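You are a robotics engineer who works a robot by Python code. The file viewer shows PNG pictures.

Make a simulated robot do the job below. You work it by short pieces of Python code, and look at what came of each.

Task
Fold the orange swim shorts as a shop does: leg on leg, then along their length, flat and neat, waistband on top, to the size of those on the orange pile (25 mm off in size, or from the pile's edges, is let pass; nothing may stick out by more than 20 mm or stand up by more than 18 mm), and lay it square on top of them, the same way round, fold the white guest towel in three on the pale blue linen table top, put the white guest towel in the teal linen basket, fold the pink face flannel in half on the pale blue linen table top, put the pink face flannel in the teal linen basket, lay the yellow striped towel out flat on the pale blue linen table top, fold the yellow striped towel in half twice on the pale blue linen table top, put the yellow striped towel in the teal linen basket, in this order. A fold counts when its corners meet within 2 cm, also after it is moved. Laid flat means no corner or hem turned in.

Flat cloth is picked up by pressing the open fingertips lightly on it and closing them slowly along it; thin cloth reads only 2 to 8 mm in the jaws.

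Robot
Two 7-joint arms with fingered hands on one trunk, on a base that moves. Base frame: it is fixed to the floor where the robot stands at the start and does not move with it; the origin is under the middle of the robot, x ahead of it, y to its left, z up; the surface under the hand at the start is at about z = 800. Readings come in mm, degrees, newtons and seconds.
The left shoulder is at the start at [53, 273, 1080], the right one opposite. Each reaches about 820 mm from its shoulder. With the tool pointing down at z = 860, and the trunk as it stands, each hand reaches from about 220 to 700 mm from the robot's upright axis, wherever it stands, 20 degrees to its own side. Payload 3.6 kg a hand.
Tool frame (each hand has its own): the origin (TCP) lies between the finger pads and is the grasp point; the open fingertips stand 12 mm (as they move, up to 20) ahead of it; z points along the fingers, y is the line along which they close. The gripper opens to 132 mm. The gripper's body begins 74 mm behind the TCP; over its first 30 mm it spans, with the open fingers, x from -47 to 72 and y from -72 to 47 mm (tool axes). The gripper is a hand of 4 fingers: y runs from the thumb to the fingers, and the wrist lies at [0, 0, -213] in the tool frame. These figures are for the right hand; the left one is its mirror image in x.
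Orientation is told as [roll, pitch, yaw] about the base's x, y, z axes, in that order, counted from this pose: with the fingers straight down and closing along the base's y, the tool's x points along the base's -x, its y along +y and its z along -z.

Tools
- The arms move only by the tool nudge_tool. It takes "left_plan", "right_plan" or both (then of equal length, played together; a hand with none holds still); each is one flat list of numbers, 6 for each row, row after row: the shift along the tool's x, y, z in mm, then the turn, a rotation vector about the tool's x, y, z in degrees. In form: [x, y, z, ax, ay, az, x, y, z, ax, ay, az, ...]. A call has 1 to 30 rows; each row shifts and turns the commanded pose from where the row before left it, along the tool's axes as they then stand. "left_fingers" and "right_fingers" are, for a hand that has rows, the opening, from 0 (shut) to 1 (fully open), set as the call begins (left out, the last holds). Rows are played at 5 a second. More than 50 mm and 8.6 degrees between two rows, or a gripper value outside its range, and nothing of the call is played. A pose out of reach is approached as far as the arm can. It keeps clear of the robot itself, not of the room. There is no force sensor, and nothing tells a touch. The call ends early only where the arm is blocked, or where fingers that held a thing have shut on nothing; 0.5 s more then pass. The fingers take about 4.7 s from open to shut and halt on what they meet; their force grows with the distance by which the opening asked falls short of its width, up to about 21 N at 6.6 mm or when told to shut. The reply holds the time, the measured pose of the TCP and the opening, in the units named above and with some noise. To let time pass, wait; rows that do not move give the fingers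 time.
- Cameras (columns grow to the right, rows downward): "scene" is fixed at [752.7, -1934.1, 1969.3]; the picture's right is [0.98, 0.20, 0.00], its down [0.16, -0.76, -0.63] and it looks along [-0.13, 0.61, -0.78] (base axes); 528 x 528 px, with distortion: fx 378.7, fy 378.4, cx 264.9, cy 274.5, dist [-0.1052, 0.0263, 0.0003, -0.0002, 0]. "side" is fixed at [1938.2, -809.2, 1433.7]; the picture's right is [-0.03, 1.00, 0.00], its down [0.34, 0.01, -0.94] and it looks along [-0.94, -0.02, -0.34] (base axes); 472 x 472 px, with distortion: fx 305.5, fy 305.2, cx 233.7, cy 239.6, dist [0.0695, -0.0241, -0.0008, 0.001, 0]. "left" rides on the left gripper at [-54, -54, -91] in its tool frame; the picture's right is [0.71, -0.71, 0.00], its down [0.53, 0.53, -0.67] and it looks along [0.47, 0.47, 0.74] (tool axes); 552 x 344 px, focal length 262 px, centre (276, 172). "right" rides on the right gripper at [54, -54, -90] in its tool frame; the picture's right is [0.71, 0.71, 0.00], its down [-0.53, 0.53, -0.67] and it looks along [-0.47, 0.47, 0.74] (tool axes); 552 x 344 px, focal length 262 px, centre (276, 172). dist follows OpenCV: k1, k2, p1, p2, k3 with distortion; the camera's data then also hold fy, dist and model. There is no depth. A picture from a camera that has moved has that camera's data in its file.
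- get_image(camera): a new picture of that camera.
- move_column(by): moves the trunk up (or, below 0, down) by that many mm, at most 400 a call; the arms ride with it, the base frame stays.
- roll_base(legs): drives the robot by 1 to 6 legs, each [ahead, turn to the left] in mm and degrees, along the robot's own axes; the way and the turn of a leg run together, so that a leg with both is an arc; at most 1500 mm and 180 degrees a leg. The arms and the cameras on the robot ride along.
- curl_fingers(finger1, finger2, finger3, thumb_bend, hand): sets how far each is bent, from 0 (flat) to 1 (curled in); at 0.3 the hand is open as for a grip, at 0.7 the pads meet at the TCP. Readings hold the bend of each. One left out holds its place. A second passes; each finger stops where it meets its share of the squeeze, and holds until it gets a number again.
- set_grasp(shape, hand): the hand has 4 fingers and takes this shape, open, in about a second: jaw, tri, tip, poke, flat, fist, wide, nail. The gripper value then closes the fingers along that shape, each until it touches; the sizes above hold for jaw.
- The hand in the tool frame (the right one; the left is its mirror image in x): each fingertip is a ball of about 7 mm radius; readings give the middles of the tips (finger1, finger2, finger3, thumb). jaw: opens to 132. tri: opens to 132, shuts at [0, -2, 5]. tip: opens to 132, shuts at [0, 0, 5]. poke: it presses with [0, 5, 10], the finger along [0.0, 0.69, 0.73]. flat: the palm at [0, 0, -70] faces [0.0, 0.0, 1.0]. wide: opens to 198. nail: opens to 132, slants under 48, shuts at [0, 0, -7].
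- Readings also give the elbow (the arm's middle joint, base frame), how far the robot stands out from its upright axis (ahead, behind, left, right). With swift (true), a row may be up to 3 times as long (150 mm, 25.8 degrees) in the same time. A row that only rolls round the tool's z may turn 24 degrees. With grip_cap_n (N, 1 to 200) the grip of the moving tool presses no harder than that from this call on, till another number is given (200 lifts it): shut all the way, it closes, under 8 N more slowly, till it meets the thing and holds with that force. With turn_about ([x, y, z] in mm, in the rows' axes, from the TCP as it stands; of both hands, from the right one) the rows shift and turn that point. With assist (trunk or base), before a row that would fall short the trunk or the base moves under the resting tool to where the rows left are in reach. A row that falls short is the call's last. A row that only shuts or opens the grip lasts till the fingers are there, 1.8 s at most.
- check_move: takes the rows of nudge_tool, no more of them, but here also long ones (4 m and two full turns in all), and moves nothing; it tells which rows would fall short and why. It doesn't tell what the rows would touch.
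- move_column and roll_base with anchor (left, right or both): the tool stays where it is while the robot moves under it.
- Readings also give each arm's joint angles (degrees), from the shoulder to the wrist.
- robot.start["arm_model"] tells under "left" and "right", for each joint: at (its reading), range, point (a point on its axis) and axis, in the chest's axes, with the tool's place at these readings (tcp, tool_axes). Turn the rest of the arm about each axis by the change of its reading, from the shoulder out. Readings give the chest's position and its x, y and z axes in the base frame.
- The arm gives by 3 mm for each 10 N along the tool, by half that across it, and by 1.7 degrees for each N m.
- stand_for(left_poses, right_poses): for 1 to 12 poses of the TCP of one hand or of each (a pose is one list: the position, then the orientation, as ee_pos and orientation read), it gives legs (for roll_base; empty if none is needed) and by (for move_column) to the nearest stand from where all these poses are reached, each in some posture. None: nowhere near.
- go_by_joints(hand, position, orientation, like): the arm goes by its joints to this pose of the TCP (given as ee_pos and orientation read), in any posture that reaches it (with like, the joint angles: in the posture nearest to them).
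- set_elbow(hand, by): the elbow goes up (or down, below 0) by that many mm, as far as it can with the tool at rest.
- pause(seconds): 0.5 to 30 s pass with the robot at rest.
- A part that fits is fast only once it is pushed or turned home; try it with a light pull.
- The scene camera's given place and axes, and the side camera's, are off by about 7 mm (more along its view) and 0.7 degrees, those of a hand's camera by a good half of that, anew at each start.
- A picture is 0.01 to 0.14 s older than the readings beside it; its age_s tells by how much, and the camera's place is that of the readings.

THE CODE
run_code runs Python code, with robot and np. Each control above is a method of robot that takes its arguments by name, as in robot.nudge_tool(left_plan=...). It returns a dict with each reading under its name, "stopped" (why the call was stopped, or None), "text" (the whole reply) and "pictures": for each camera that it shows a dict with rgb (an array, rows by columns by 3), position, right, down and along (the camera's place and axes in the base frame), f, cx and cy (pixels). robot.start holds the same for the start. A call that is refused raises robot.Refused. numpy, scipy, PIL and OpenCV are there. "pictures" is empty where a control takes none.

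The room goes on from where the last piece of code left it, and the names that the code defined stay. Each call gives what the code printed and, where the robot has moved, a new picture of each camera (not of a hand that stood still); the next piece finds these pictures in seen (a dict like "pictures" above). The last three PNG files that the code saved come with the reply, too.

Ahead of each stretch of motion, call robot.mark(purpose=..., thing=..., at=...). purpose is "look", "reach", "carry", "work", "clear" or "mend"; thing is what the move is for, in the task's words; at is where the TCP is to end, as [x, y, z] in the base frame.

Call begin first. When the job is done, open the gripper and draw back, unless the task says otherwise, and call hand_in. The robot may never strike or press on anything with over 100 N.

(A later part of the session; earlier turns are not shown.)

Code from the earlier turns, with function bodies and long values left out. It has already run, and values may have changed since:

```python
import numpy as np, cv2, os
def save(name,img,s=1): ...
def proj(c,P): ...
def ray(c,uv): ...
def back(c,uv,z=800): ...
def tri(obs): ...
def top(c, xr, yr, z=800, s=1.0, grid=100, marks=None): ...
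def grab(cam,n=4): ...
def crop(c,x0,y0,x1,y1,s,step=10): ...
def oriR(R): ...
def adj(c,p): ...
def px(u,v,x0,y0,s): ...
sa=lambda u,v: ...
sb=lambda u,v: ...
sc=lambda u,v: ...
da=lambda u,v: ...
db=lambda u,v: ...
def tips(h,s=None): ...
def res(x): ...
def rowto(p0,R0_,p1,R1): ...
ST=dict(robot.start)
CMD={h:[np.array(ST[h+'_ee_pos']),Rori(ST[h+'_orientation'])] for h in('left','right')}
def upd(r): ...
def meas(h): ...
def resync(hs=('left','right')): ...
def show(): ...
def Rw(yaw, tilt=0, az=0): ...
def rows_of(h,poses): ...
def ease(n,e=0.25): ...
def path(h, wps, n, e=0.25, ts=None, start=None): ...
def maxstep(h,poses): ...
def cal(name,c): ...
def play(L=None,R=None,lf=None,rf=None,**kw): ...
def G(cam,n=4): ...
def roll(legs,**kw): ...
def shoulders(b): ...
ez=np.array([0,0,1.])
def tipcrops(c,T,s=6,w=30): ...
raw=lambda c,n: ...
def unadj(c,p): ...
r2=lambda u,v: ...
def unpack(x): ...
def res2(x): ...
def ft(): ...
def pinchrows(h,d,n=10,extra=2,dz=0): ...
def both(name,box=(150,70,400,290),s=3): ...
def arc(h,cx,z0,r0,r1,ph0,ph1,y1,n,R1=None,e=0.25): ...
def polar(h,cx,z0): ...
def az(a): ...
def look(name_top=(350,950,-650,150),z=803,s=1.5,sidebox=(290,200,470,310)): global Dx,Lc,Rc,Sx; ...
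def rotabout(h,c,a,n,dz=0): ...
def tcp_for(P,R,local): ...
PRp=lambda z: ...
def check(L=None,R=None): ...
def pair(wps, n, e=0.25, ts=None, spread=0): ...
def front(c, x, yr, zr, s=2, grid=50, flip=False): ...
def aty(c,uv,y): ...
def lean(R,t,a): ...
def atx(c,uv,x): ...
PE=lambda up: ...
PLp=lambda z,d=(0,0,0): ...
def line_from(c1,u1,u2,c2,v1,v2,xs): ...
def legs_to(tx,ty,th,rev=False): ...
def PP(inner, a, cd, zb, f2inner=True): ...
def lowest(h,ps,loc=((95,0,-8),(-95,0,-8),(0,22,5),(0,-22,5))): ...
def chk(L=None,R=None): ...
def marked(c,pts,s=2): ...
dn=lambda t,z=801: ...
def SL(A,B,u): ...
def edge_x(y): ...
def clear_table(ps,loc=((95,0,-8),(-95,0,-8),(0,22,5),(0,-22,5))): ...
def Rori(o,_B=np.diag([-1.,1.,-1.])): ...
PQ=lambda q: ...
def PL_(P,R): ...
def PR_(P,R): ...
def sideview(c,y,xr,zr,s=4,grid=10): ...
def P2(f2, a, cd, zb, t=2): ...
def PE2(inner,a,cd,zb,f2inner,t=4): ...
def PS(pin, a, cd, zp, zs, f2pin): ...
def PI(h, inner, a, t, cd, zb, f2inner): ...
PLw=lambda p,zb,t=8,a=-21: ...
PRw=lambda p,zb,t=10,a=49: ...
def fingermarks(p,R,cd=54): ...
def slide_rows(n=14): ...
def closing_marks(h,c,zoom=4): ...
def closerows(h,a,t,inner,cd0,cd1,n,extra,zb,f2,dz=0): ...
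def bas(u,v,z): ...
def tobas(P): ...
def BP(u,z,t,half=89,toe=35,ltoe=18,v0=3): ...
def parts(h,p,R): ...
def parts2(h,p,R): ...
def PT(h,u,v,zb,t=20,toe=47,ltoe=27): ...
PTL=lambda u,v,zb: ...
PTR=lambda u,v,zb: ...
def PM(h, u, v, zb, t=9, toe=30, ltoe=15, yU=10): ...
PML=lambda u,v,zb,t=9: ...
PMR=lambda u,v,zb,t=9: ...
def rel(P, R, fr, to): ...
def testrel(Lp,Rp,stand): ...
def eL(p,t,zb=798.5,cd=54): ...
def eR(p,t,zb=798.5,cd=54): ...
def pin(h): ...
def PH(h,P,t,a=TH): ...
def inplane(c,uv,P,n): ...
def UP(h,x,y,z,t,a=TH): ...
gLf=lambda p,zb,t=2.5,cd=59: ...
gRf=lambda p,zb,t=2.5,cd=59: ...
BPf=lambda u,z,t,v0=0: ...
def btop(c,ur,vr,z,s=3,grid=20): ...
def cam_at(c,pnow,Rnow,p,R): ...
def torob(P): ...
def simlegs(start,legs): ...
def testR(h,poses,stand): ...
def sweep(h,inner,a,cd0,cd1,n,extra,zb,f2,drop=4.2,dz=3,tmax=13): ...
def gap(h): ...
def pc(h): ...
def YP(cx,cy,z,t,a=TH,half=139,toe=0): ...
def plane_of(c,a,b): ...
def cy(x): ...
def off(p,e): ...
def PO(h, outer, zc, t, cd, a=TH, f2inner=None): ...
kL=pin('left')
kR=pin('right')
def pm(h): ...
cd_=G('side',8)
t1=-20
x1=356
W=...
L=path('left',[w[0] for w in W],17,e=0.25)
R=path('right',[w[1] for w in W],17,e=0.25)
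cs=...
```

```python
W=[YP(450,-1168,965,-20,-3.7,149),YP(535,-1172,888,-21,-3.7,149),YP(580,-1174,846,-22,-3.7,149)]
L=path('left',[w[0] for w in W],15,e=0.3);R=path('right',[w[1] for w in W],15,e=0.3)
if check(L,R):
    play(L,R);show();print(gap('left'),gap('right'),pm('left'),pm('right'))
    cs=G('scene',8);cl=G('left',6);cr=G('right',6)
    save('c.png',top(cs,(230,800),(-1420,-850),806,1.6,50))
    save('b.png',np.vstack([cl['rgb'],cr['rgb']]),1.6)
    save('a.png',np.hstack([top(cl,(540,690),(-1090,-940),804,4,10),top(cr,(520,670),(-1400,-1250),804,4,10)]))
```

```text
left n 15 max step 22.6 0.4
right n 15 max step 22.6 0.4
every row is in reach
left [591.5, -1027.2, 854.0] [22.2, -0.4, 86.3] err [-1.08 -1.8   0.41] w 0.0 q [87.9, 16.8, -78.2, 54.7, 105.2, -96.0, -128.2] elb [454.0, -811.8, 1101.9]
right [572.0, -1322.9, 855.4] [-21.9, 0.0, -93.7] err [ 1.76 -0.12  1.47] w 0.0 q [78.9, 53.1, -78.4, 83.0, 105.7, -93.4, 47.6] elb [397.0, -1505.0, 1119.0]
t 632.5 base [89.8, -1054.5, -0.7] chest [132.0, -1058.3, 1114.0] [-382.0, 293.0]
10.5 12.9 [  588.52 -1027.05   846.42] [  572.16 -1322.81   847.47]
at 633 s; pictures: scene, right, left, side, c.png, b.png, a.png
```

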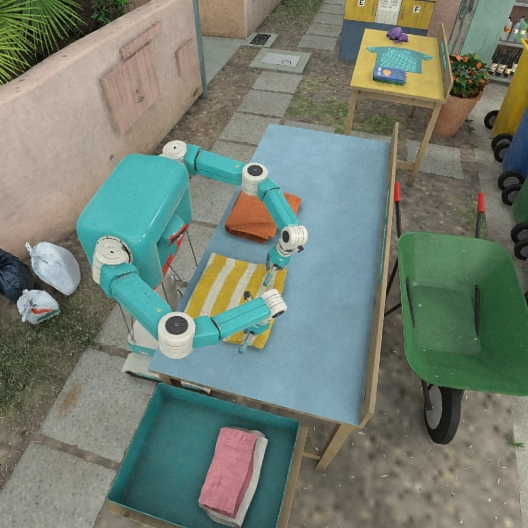

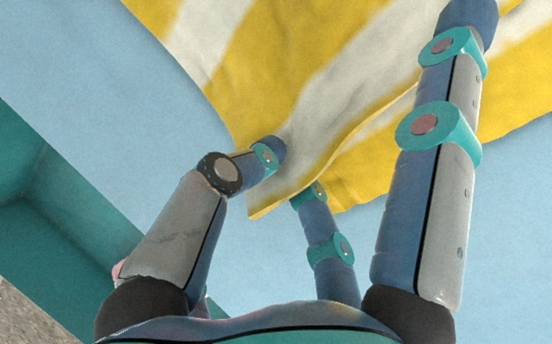

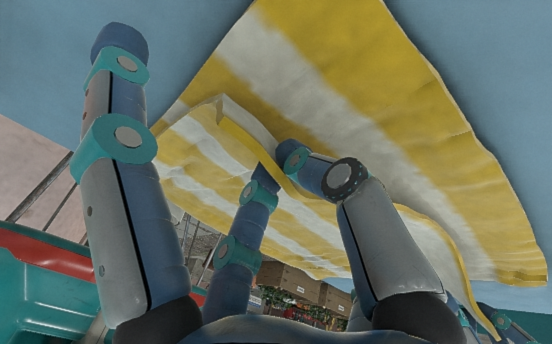

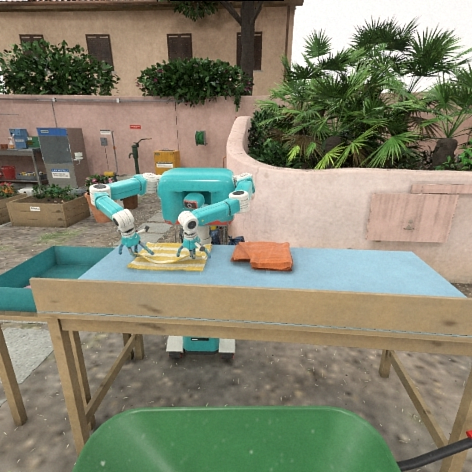

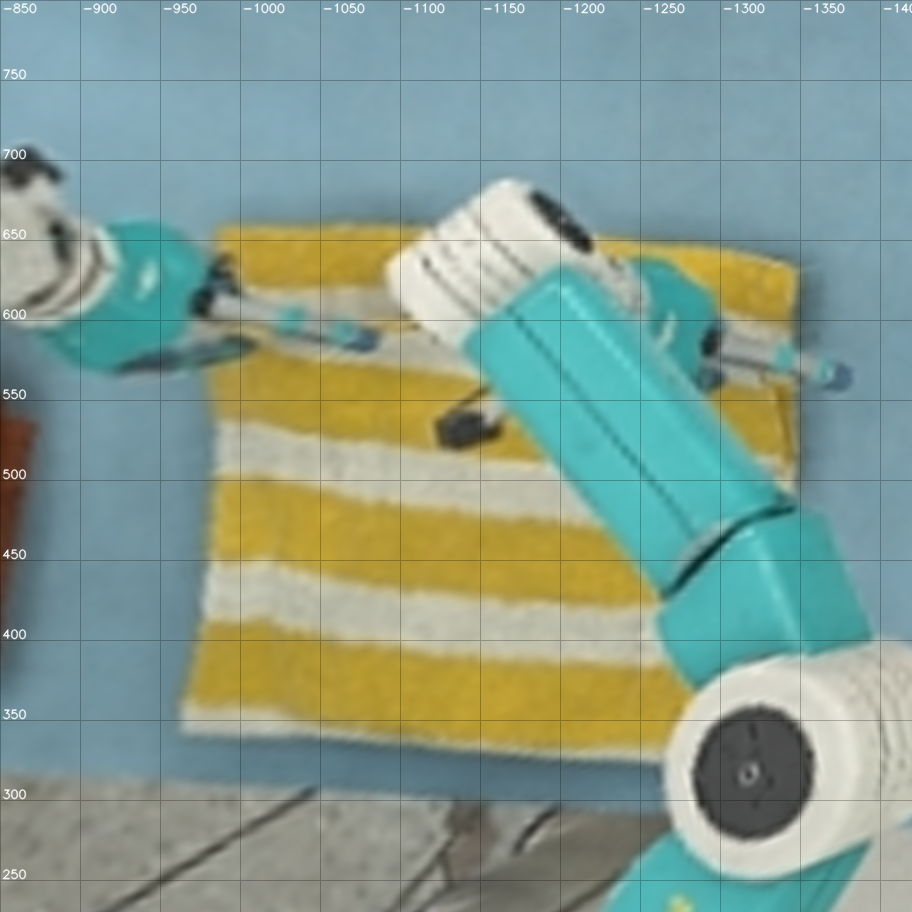

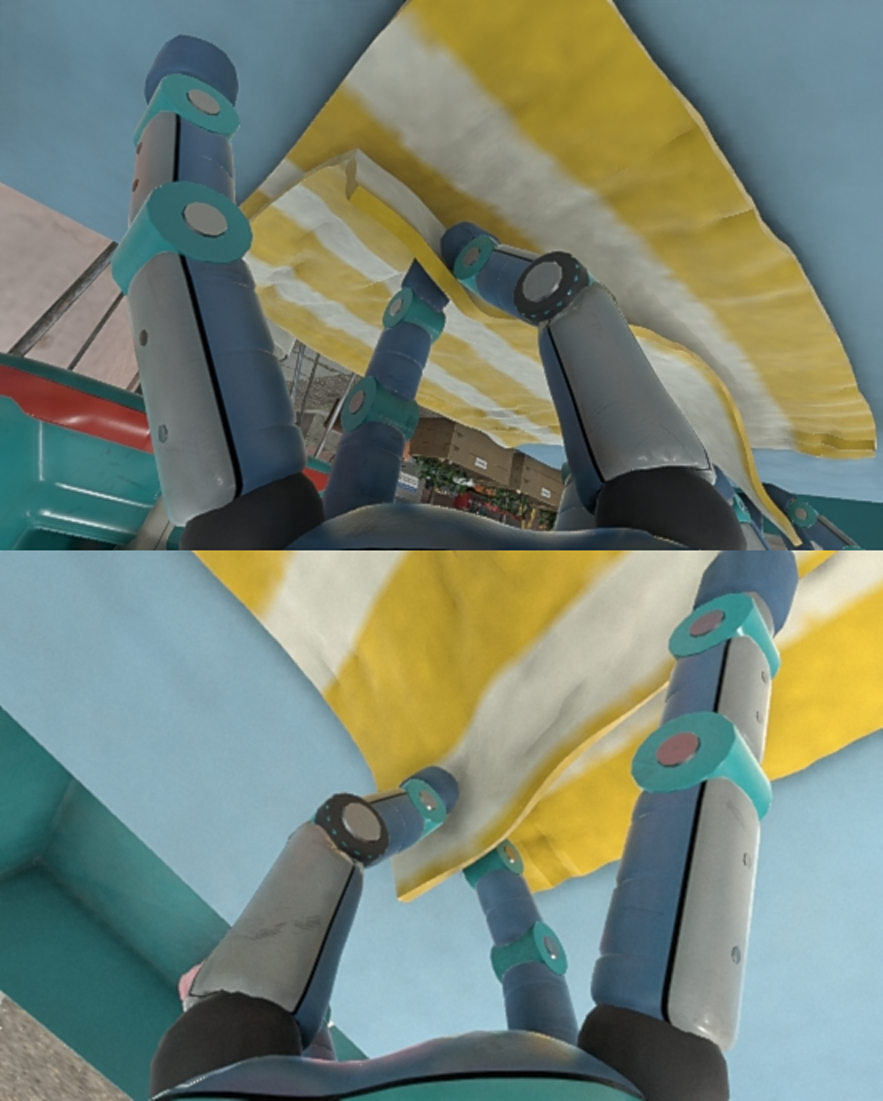

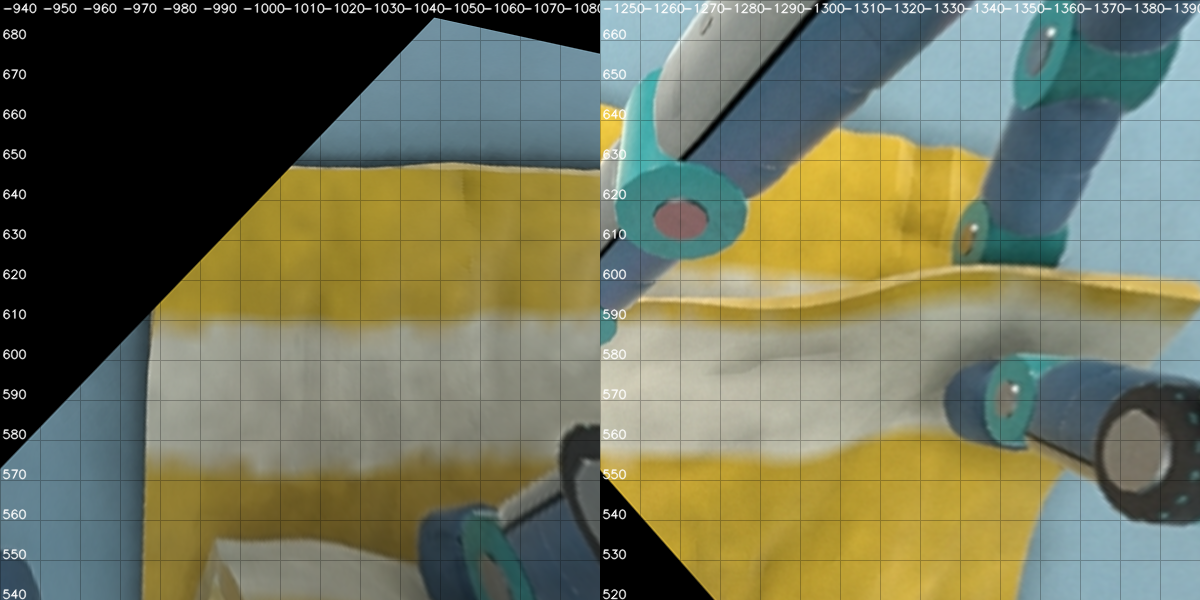

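```python
def toolc(h,c,uv,y=None):
    p,R=meas(h);k=kL if h=='left' else kR;P=p+R@k
    X=inplane(c,uv,P,R[:,1]);return (R.T@(X-P)).round(1)
save('a.png',np.hstack([crop(cl,190,80,330,220,4.5,20),crop(cr,220,110,360,250,4.5,20)]))
for uv in ((249,218),(290,198),(300,193),(316,181)):print('R',uv,toolc('right',cr,uv))
for uv in ((219,123),(250,153),(262,165),(280,186)):print('L',uv,toolc('left',cl,uv))
cd_=G('side',12);save('b.png',crop(cd_,115,235,225,280,10,10))
```

```text
R (249, 218) [-20.2   0.  -25.5]
R (290, 198) [  4.3  -0.  -29.4]
R (300, 193) [  9.3   0.  -30.1]
R (316, 181) [ 17.1  -0.  -29.4]
L (219, 123) [-34.7  -0.   -6.1]
L (250, 153) [-17.9  -0.  -10.3]
L (262, 165) [-11.    0.  -12.3]
L (280, 186) [ -0.1  -0.  -17.3]
at 633 s; pictures: a.png, b.png
```

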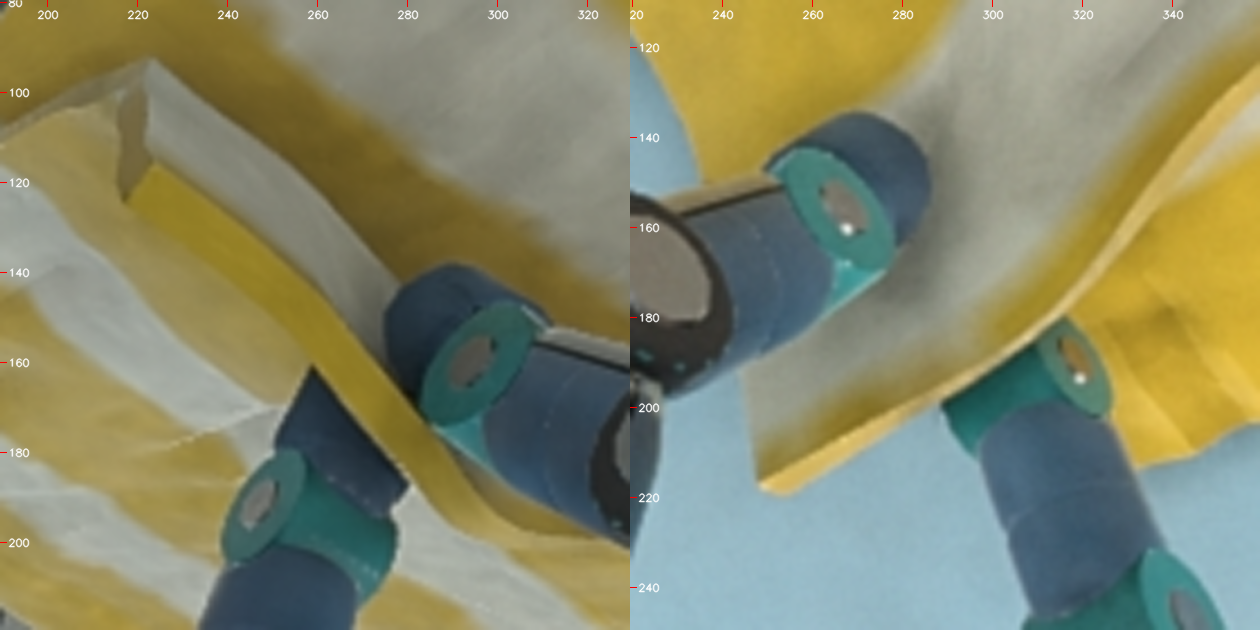

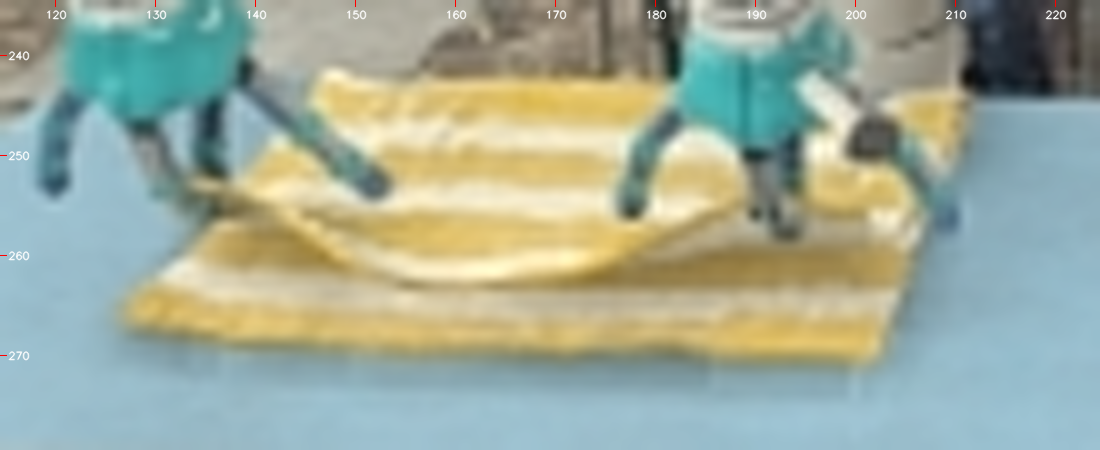

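```python
eLr=meas('left')[0]-CMD['left'][0];eRr=meas('right')[0]-CMD['right'][0]
gl=off(PH('left',(618,-1020,819),-18,-2),eLr);gr=off(PH('right',(597,-1326.5,818),-20,-5),eRr)
ml=off(PH('left',(606,-1022,832),-20,-2.5),eLr);mr=off(PH('right',(587,-1325,832),-21,-4.5),eRr)
L=path('left',[ml,gl],6,e=0.3);R=path('right',[mr,gr],6,e=0.3)
gl2=[off(PH('left',(660,-1021,826),-7,-2),eLr)];gr2=[off(PH('right',(640,-1329,826),-12,-5),eRr)]
if check(L+path('left',gl2,5,start=gl),R+path('right',gr2,5,start=gr)):
    play(L,R);show();print(gap('left'),gap('right'),pm('left'),pm('right'))
    cs=G('scene',8);cl=G('left',6);cr=G('right',6)
    save('c.png',top(cs,(230,800),(-1420,-850),810,1.6,50))
    save('b.png',np.vstack([cl['rgb'],cr['rgb']]),1.6)
    save('a.png',np.hstack([top(cl,(540,690),(-1090,-940),804,4,10),top(cr,(520,670),(-1400,-1250),810,4,10)]))
```

```text
left n 11 max step 9.6 2.6
right n 11 max step 9.9 1.9
every row is in reach
left [621.1, -1019.6, 826.7] [18.9, -0.3, 87.7] err [-0.4  -1.41  0.32] w 0.0 q [86.5, 13.9, -79.2, 45.8, 101.7, -93.0, -133.7] elb [451.1, -824.9, 1089.9]
right [595.9, -1327.2, 825.1] [-20.2, 0.3, -95.2] err [ 1.08 -0.76  0.65] w 0.0 q [77.0, 49.6, -78.9, 75.5, 102.9, -90.7, 44.1] elb [404.1, -1492.1, 1102.0]
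t 634.9 base [89.8, -1054.5, -0.7] chest [132.0, -1058.3, 1114.0] [-389.0, 287.0]
10.5 12.9 [  618.55 -1019.56   818.96] [  596.3  -1327.09   817.18]
at 635 s; pictures: scene, right, left, side, c.png, b.png, a.png
```

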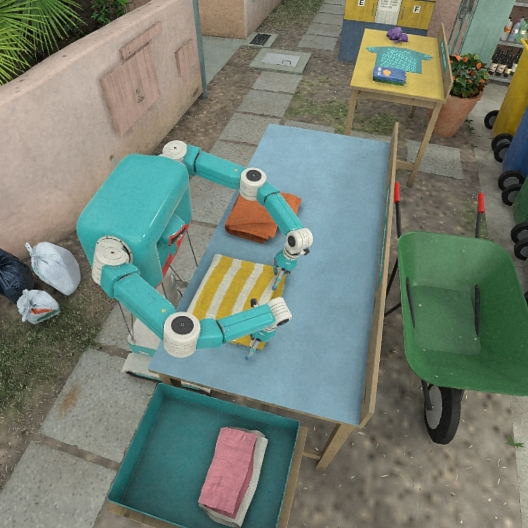

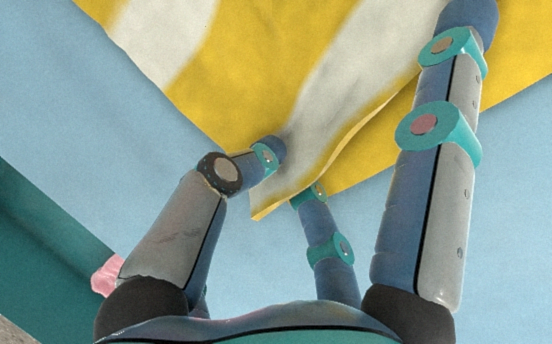

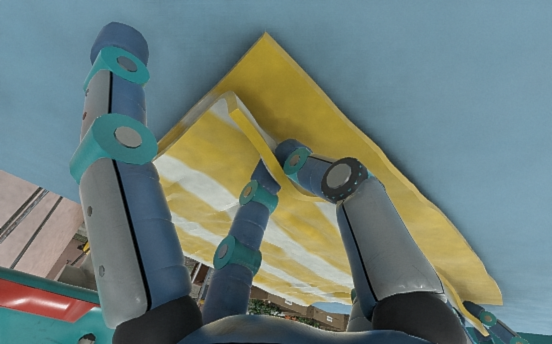

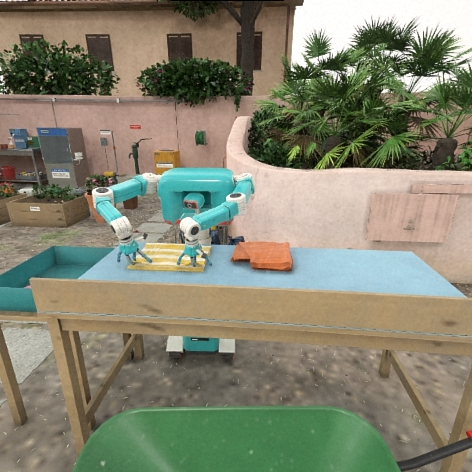

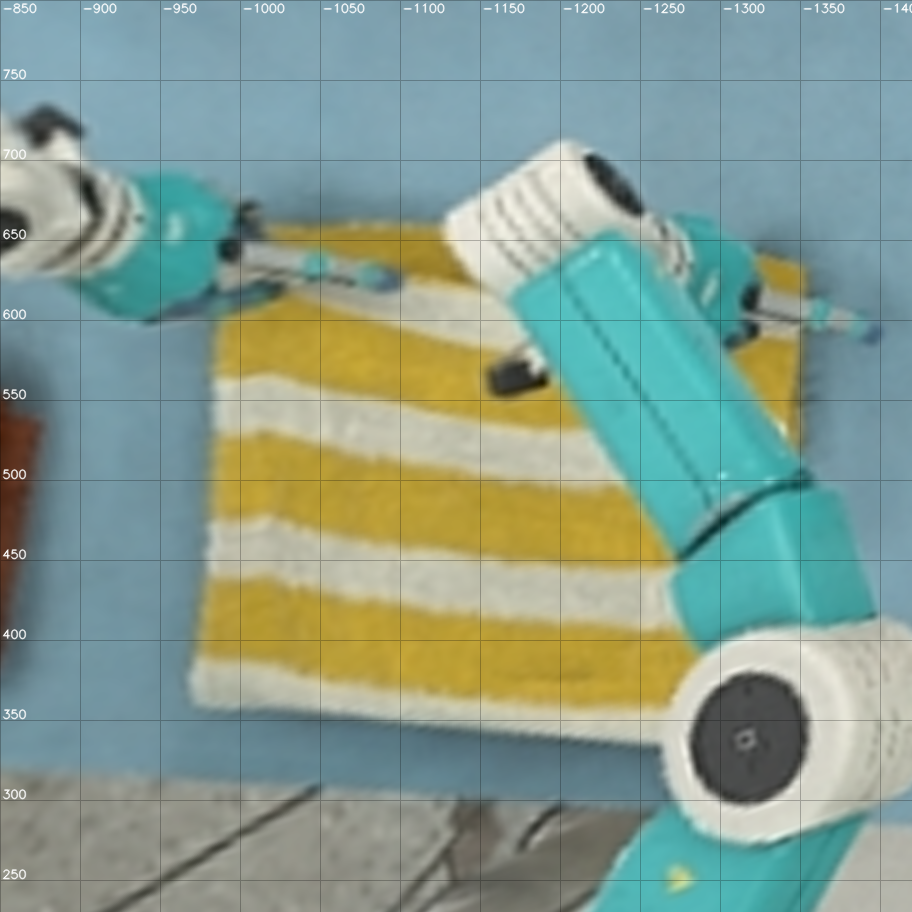

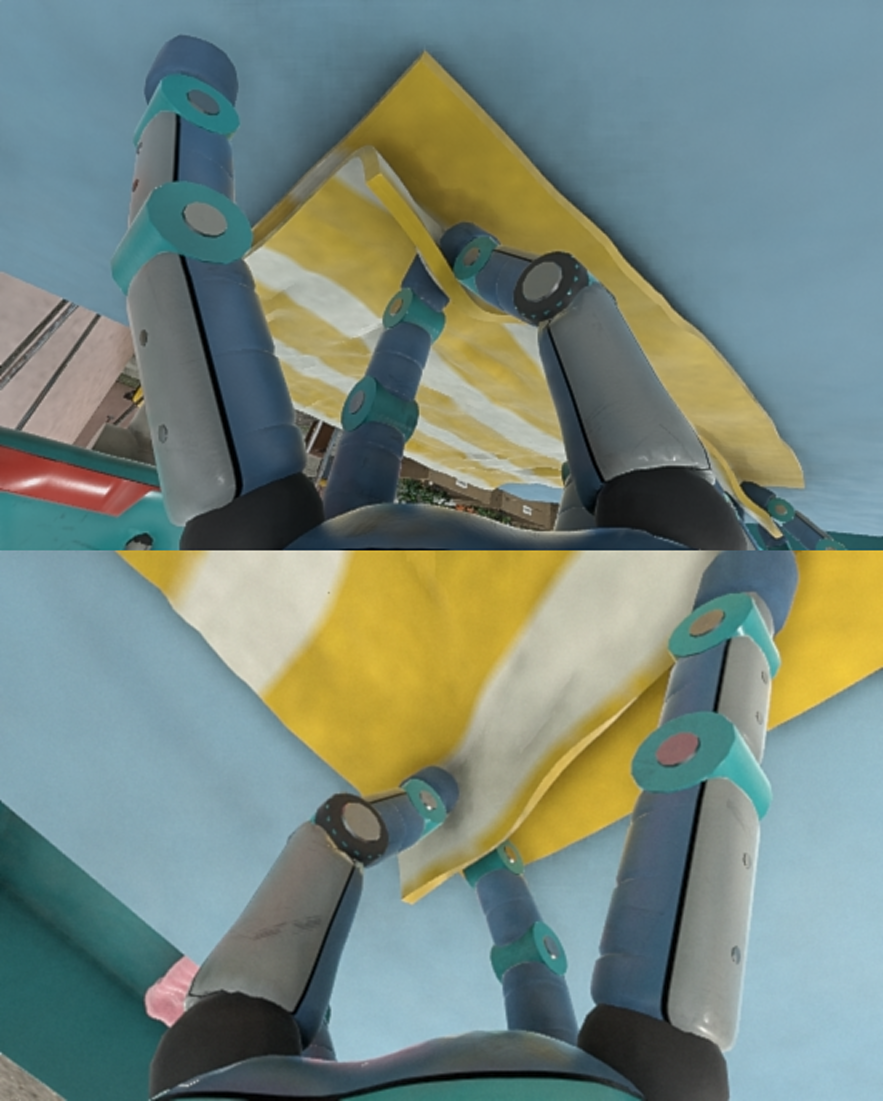

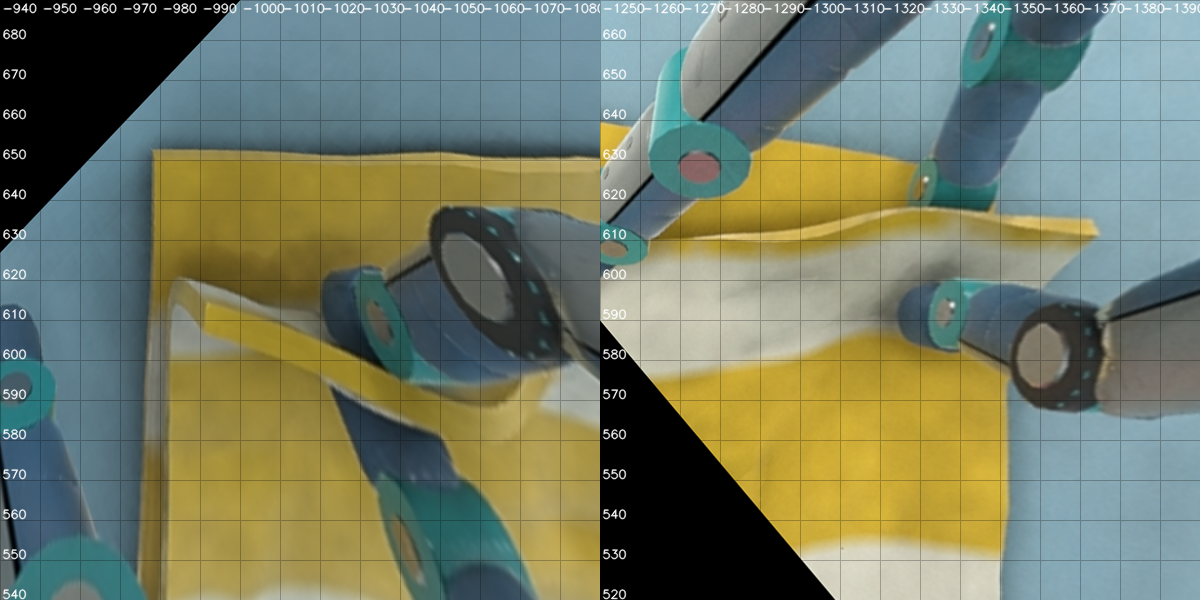

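```python
def E(h,P,t,a):return off(PH(h,P,t,a),eLr if h=='left' else eRr)
WL=[E('left',(626,-1020,824),-16,-2),E('left',(660,-1021,826),-7,-2),E('left',(672,-1021,845),-2,-2),E('left',(650,-1021,900),0,-2)]
WR=[E('right',(605,-1327,823),-18,-5),E('right',(640,-1329,825),-11,-5),E('right',(652,-1329,845),-6,-5),E('right',(630,-1320,900),0,-5)]
L=path('left',WL,14,e=0.15,ts=[4,8.5,11,14]);R=path('right',WR,14,e=0.15,ts=[4,8.5,11,14])
if check(L,R):
    robot.mark(purpose='clear',thing='yellow striped towel',at=[float(v) for v in WR[-1][0]])
    play(L,R,lf=0.2,rf=0.2);show()
    cs=G('scene',8);cl=G('left',6);cr=G('right',6)
    save('c.png',top(cs,(230,800),(-1420,-850),810,1.6,50))
    save('b.png',np.vstack([cl['rgb'],cr['rgb']]),1.6)
    save('a.png',np.hstack([top(cl,(540,690),(-1090,-940),808,4,10),top(cr,(520,670),(-1400,-1250),808,4,10)]))
```

```text
left n 14 max step 23.8 2.2
right n 14 max step 24.1 2.2
every row is in reach
left [650.5, -1020.5, 906.9] [0.2, -0.2, 88.1] err [-0.48 -1.4  -0.84] w 26.0 q [95.5, 25.6, -80.8, 68.1, 96.2, -84.5, -119.9] elb [456.0, -778.9, 1155.0]
right [625.6, -1320.0, 906.4] [0.0, 0.2, -95.1] err [ 0.46 -0.29  0.57] w 25.6 q [85.3, 59.0, -77.4, 92.7, 94.5, -83.5, 55.3] elb [385.0, -1520.1, 1158.0]
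t 639.2 base [89.8, -1054.5, -0.7] chest [132.3, -1058.5, 1112.6] [-389.0, 287.0]
at 639 s; pictures: scene, right, left, side, c.png, b.png, a.png
```

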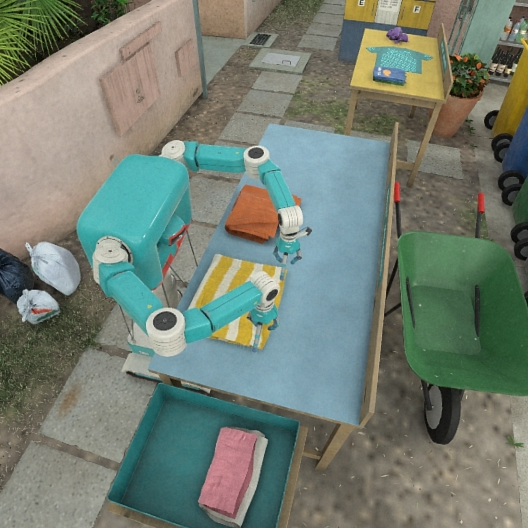

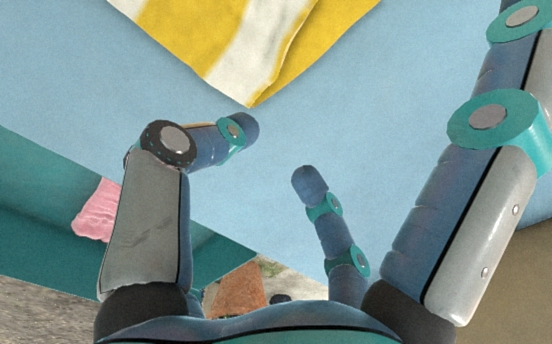

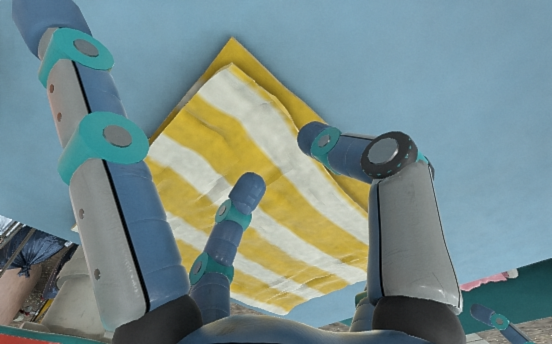

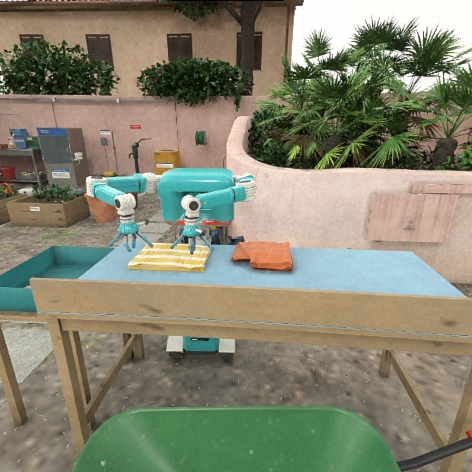

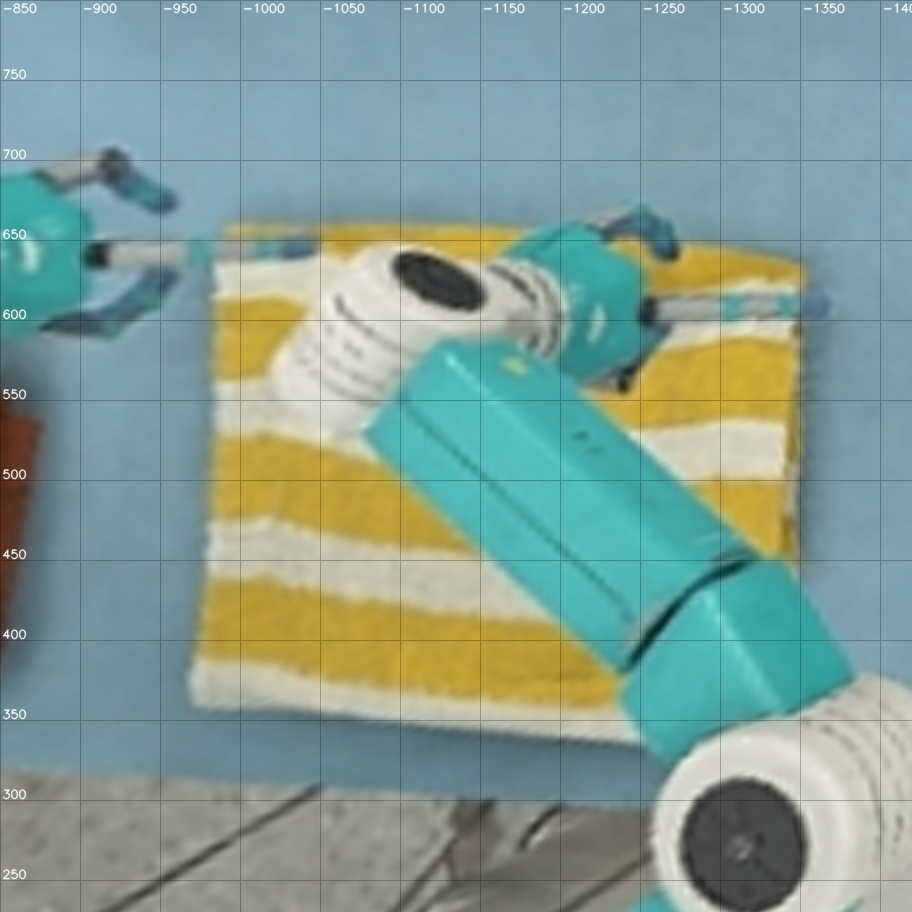

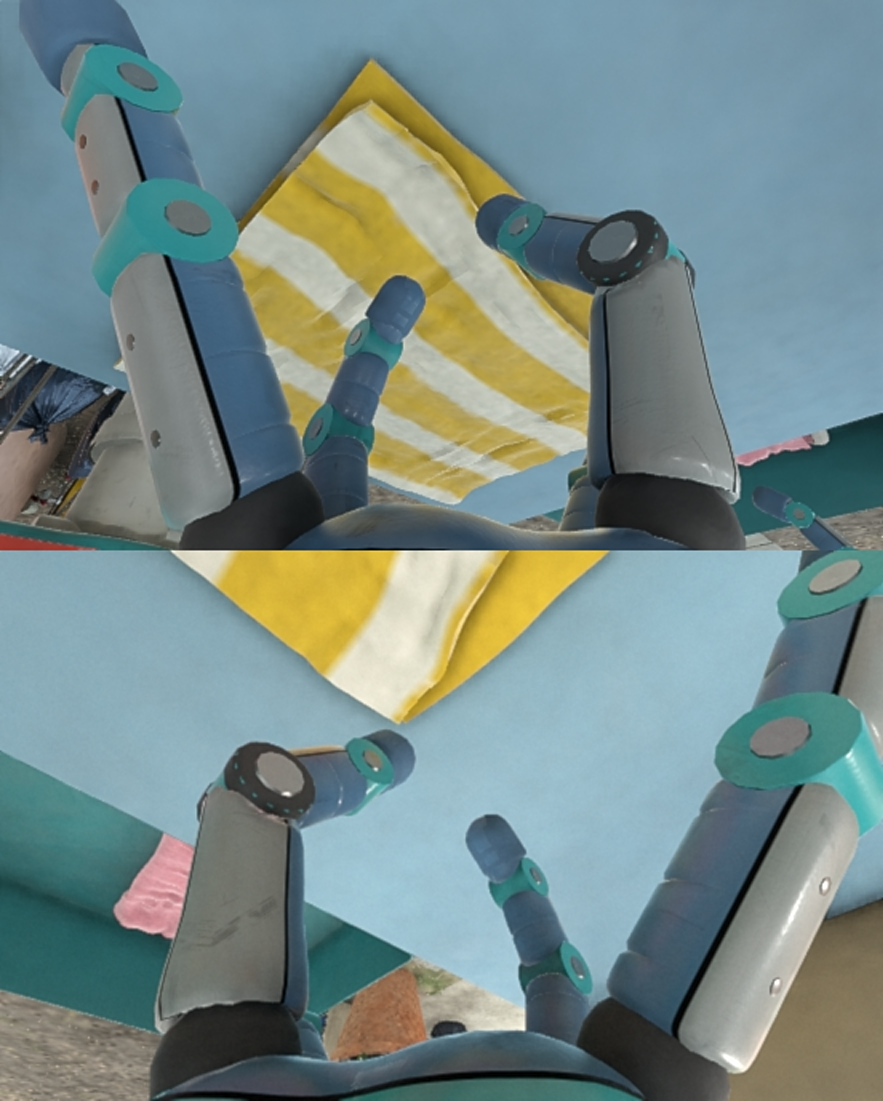

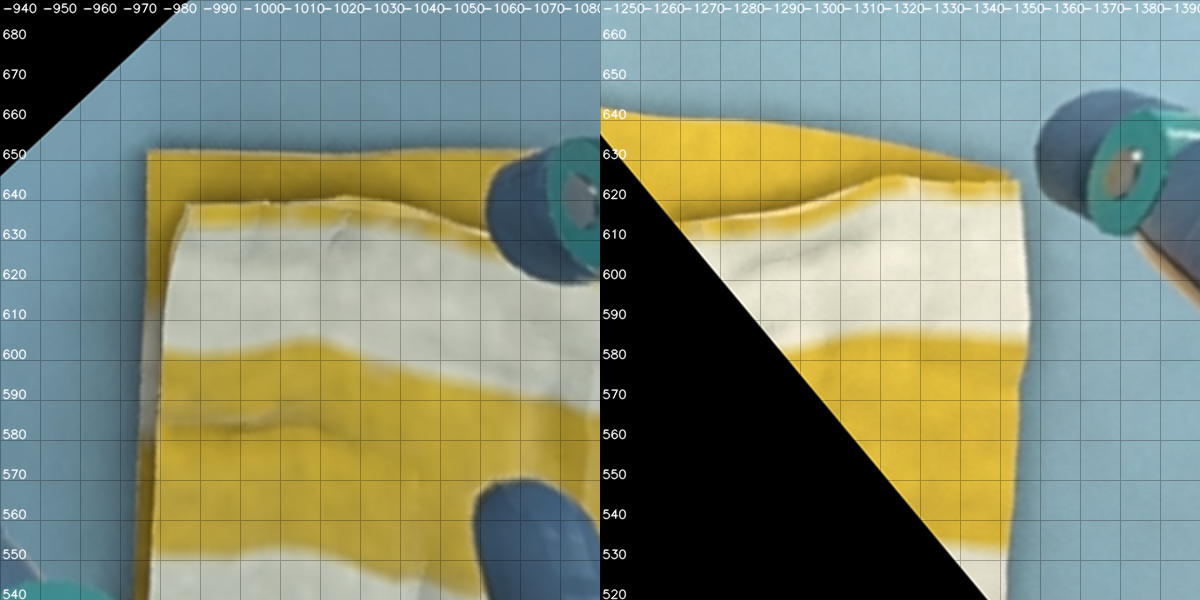

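```python
cur=tuple(ST['robot x, y, heading'])
aS=-92
def SLp(p,t,cd,zb):return PI('left',p,aS,t,cd,zb,True)
def SRp(p,t,cd,zb):return PI('right',p,aS,t,cd,zb,False)
def SP(yc,z,t,xl=385,xr=612,a=aS):
    RL=lean(Rw(a-90),t,a);RR=lean(Rw(a+90),t,a)
    return (tcp_for([xl,yc[0],z],RL,[0,0,6]),RL),(tcp_for([xr,yc[1],z],RR,[0,0,6]),RR)
for hd in (-0.7,6,10):
    stand=(cur[0],cur[1],hd)
    seq=[(UP('left',420,-985,900,0,45),UP('right',620,-1180,900,0,45)),(SLp((385,-1003),7,59,805),SRp((612,-1012),7,59,805)),(SLp((385,-1003),18,22,805),SRp((612,-1012),18,22,805)),SP((-995,-1002),1030,0),SP((-1140,-1147),828,-20,362,589),SP((-1185,-1192),832,-8,362,589)]
    testrel([s[0] for s in seq],[s[1] for s in seq],stand)
```

```text
(89.8, -1054.5, -0.7) ["left hand would fall short: row 5, 6 (row 5: the arm would meet the robot's body; short by 31.0 mm and 3.0 degrees; the last pose is in reach with the trunk moved by -350.0 mm; with assist the robot looks for a place from which th", 'right hand would fall short: row 2, 3, 4 (row 2: the arm is stretched; short by 23.0 mm and 5.0 degrees; another posture of the arm reaches the last pose; with assist the robot looks for a place from which the rows are in reach)']
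(89.8, -1054.5, 6) ["left hand would fall short: row 5, 6 (row 5: the arm would meet the robot's body; short by 126.0 mm and 10.0 degrees; no clear posture reaches the last pose from here; it does with the tool turned by [-30.0, 5.0, 0.0] degrees abou"]
(89.8, -1054.5, 10) ["left hand would fall short: row 5, 6 (row 5: the arm would meet the robot's body; short by 238.0 mm and 19.0 degrees; no clear posture reaches the last pose from here; it does with the tool turned by [-29.0, 7.0, 0.0] degrees abou"]
at 639 s; pictures: scene, side
```

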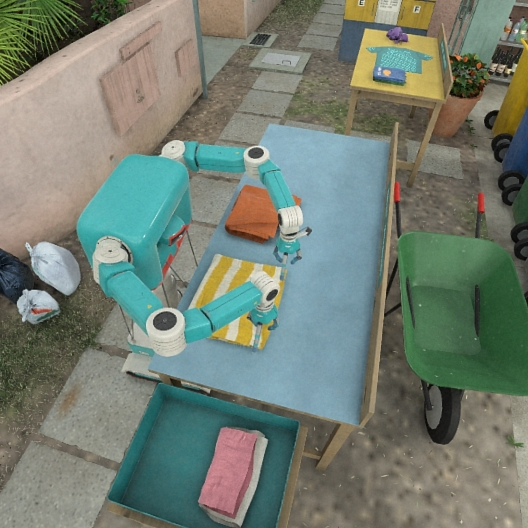

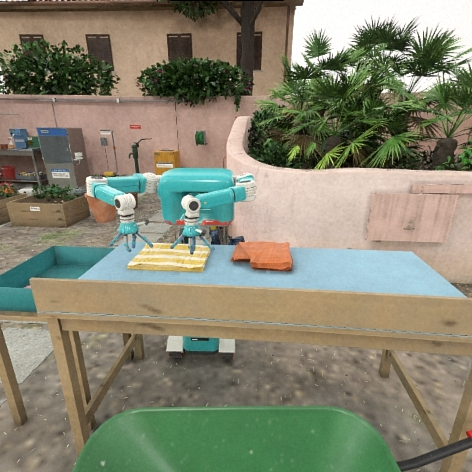

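```python
def short(t):
    return [x[:120] for x in t.split('\n') if 'fingertips' not in x]
def tst(seq,stand):
    L=[rel(*s[0],stand,cur) for s in seq];R_=[rel(*s[1],stand,cur) for s in seq]
    return short(robot.check_move(left_plan=rows_of('left',L),right_plan=rows_of('right',R_))['text'])
pre=[(UP('left',420,-985,900,0,45),UP('right',620,-1180,900,0,45)),(SLp((388,-1003),7,59,805),SRp((612,-1012),7,59,805)),(SLp((388,-1003),18,22,805),SRp((612,-1012),18,22,805))]
for hd in (3,5):
    for xl,t in ((385,-15),(405,-15),(425,-15),(425,-20),(445,-20)):
        seq=pre+[SP((-1000,-1015),1030,0,xl,xl+224),SP((-1140,-1147),828,t,xl,xl+224),SP((-1185,-1192),832,-4,xl,xl+224)]
        print(hd,xl,t,tst(seq,(cur[0],cur[1],hd)))
for hd in (-8,-13):
    seq=[pre[0],SP((-1060,-1100),1030,0,385,609),SP((-1150,-1157),828,-20,365,589),SP((-1195,-1202),832,-8,365,589)]
    print(hd,tst(seq,(cur[0],cur[1],hd)))
```

```text
3 385 -15 ["left hand would fall short: row 5, 6 (row 5: the arm would meet the robot's body; short by 25.0 mm and 1.0 degrees; no c", 'right hand would fall short: row 3 (row 3: the arm is stretched; short by 12.0 mm and 9.0 degrees; another posture of th']
3 405 -15 ["left hand would fall short: row 5, 6 (row 5: the arm would meet the robot's body; short by 25.0 mm and 1.0 degrees; the ", 'right hand would fall short: row 3 (row 3: the arm is stretched; short by 12.0 mm and 9.0 degrees; another posture of th']
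3 425 -15 ["left hand would fall short: row 5, 6 (row 5: the arm would meet the robot's body; short by 37.0 mm and 2.0 degrees; the ", 'right hand would fall short: row 3 (row 3: the arm is stretched; short by 12.0 mm and 9.0 degrees; another posture of th']
3 425 -20 ["left hand would fall short: row 5, 6 (row 5: the arm would meet the robot's body; short by 60.0 mm and 5.0 degrees; the ", 'right hand would fall short: row 3 (row 3: the arm is stretched; short by 12.0 mm and 9.0 degrees; another posture of th']
3 445 -20 ["left hand would fall short: row 5, 6 (row 5: the arm would meet the robot's body; short by 37.0 mm and 3.0 degrees; the ", 'right hand would fall short: row 3, 4 (row 3: the arm is stretched; short by 12.0 mm and 9.0 degrees; another posture of']
5 385 -15 ["left hand would fall short: row 5, 6 (row 5: the arm would meet the robot's body; short by 60.0 mm and 4.0 degrees; no c", 'right hand would fall short: row 3 (row 3: the arm is stretched; short by 4.0 mm and 3.0 degrees; another posture of the']
5 405 -15 ["left hand would fall short: row 5, 6 (row 5: the arm would meet the robot's body; short by 37.0 mm and 2.0 degrees; the ", 'right hand would fall short: row 3 (row 3: the arm is stretched; short by 4.0 mm and 3.0 degrees; another posture of the']
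5 425 -15 ["left hand would fall short: row 5, 6 (row 5: the arm would meet the robot's body; short by 37.0 mm and 2.0 degrees; no c", 'right hand would fall short: row 3 (row 3: the arm is stretched; short by 4.0 mm and 3.0 degrees; another posture of the']
5 425 -20 ["left hand would fall short: row 5, 6 (row 5: the arm would meet the robot's body; short by 73.0 mm and 6.0 degrees; no c", 'right hand would fall short: row 3 (row 3: the arm is stretched; short by 4.0 mm and 3.0 degrees; another posture of the']
5 445 -20 ["left hand would fall short: row 5, 6 (row 5: the arm would meet the robot's body; short by 71.0 mm and 6.0 degrees; no c", 'right hand would fall short: row 3 (row 3: the arm is stretched; short by 4.0 mm and 3.0 degrees; another posture of the']
-8 ["left hand would fall short: row 3, 4 (row 3: the arm would meet the robot's body; short by 223.0 mm and 20.0 degrees; an"]
-13 ['every row is in reach']
at 639 s; pictures: scene, side
```

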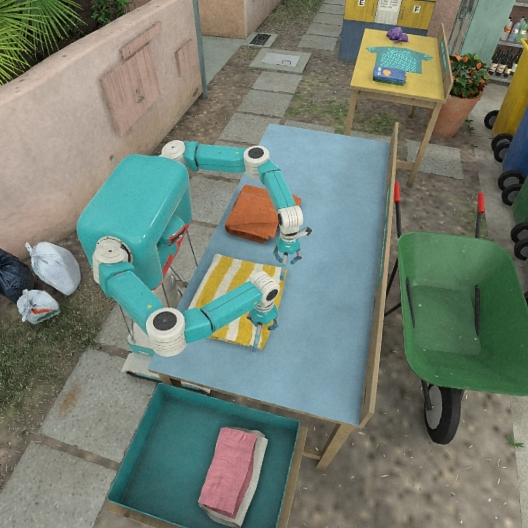

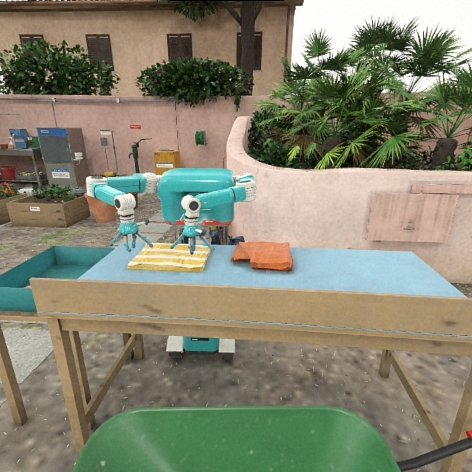

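```python
robot.mark(purpose='reach',thing='yellow striped towel',at=[612.,-985.,815.])
roll([[0,7.7]]);show()
cur=tuple(ST['robot x, y, heading'])
hl=SLp((386,-1001),7,59,845);hr=SRp((611,-1013),7,59,845)
L=path('left',[UP('left',470,-965,895,3,50),(hl[0]+ez*12,hl[1]),hl],20,e=0.25,ts=[8,15,20])
R=path('right',[UP('right',650,-1215,905,0,20),UP('right',625,-1090,895,2,70),hr],20,e=0.25,ts=[5,12,20])
print([round(float(np.linalg.norm(a[0]-b[0]))) for a,b in zip(L,R)])
chk(L+[SLp((386,-1001),7,59,805),SLp((386,-1001),18,22,805)],R+[SRp((611,-1013),7,59,805),SRp((611,-1013),18,22,805)]);check(L,R)
```

```text
left [641.0, -951.4, 908.8] [0.1, -0.4, 95.1] err [0. 0. 0.] w 26.0 q [94.8, 25.4, -80.5, 65.8, 96.1, -84.6, -122.3] elb [420.0, -735.8, 1151.0]
right [655.0, -1252.2, 907.2] [0.1, 0.4, -87.8] err [0. 0. 0.] w 25.6 q [85.5, 56.8, -77.6, 89.5, 94.6, -84.0, 54.2] elb [448.1, -1470.2, 1155.0]
t 640.8 base [91.4, -1056.2, 6.3] chest [122.9, -1062.2, 1112.3] [-387.0, 288.0]
[300, 297, 294, 290, 286, 283, 277, 267, 257, 251, 248, 249, 249, 246, 239, 234, 230, 227, 226, 225]
every row is in reach
left fingertips at the last pose, as now bent (base frame): [[296.0, -984.0, 817.0], [387.0, -1010.0, 812.0], [483.0, -989.0, 820.0], [388.0, -971.0, 801.0]]
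right fingertips at the last pose, as now bent (base frame): [[515.0, -994.0, 822.0], [612.0, -984.0, 801.0], [707.0, -1001.0, 821.0], [610.0, -1021.0, 814.0]]
left n 20 max step 26.3 6.5
right n 20 max step 24.4 8.3
every row is in reach
at 641 s; pictures: scene, right, left, side
```

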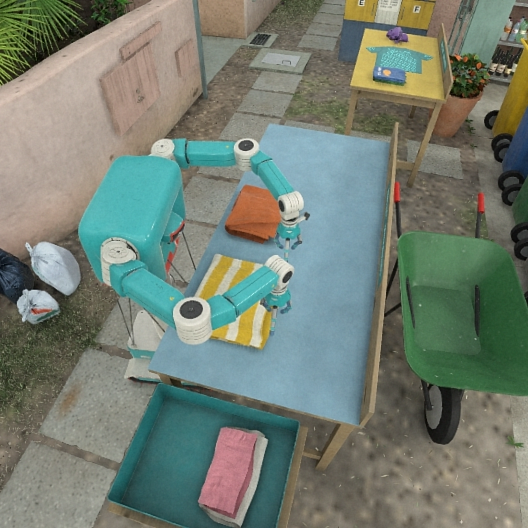

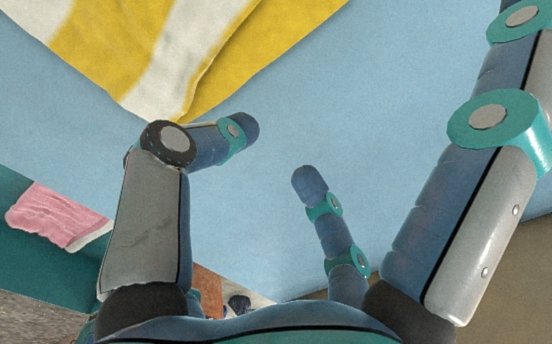

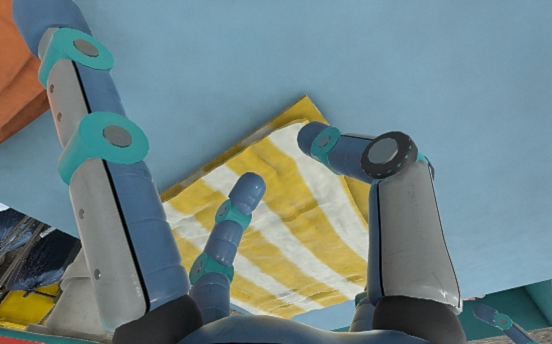

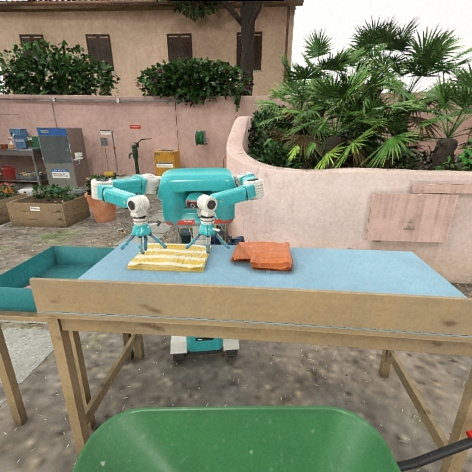

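```python
play(L,R,lf=0.34,rf=0.34);show()
cs=G('scene',8);cl=G('left',6);cr=G('right',6)
save('c.png',top(cs,(280,720),(-1420,-850),810,1.8,50))
save('b.png',np.vstack([cl['rgb'],cr['rgb']]),1.6)
save('a.png',np.hstack([top(cl,(320,470),(-1060,-910),808,4,10),top(cr,(540,690),(-1070,-920),808,4,10)]))
```

```text
left [387.9, -971.0, 852.2] [7.3, 0.3, 177.9] err [ 0.86  0.13 -1.17] w 43.6 q [86.9, 38.3, -85.4, 129.7, 78.9, -71.9, 11.6] elb [400.1, -657.1, 1127.0]
right [611.5, -983.0, 852.6] [-7.0, 0.1, -2.0] err [-0.54  0.13 -0.77] w 43.1 q [93.0, 7.2, -81.1, 52.6, 89.4, -88.5, -18.4] elb [461.0, -1208.0, 1111.9]
t 645.8 base [91.3, -1056.2, 6.3] chest [124.0, -1060.9, 1112.5] [-387.0, 288.0]
at 646 s; pictures: scene, right, left, side, c.png, b.png, a.png
```

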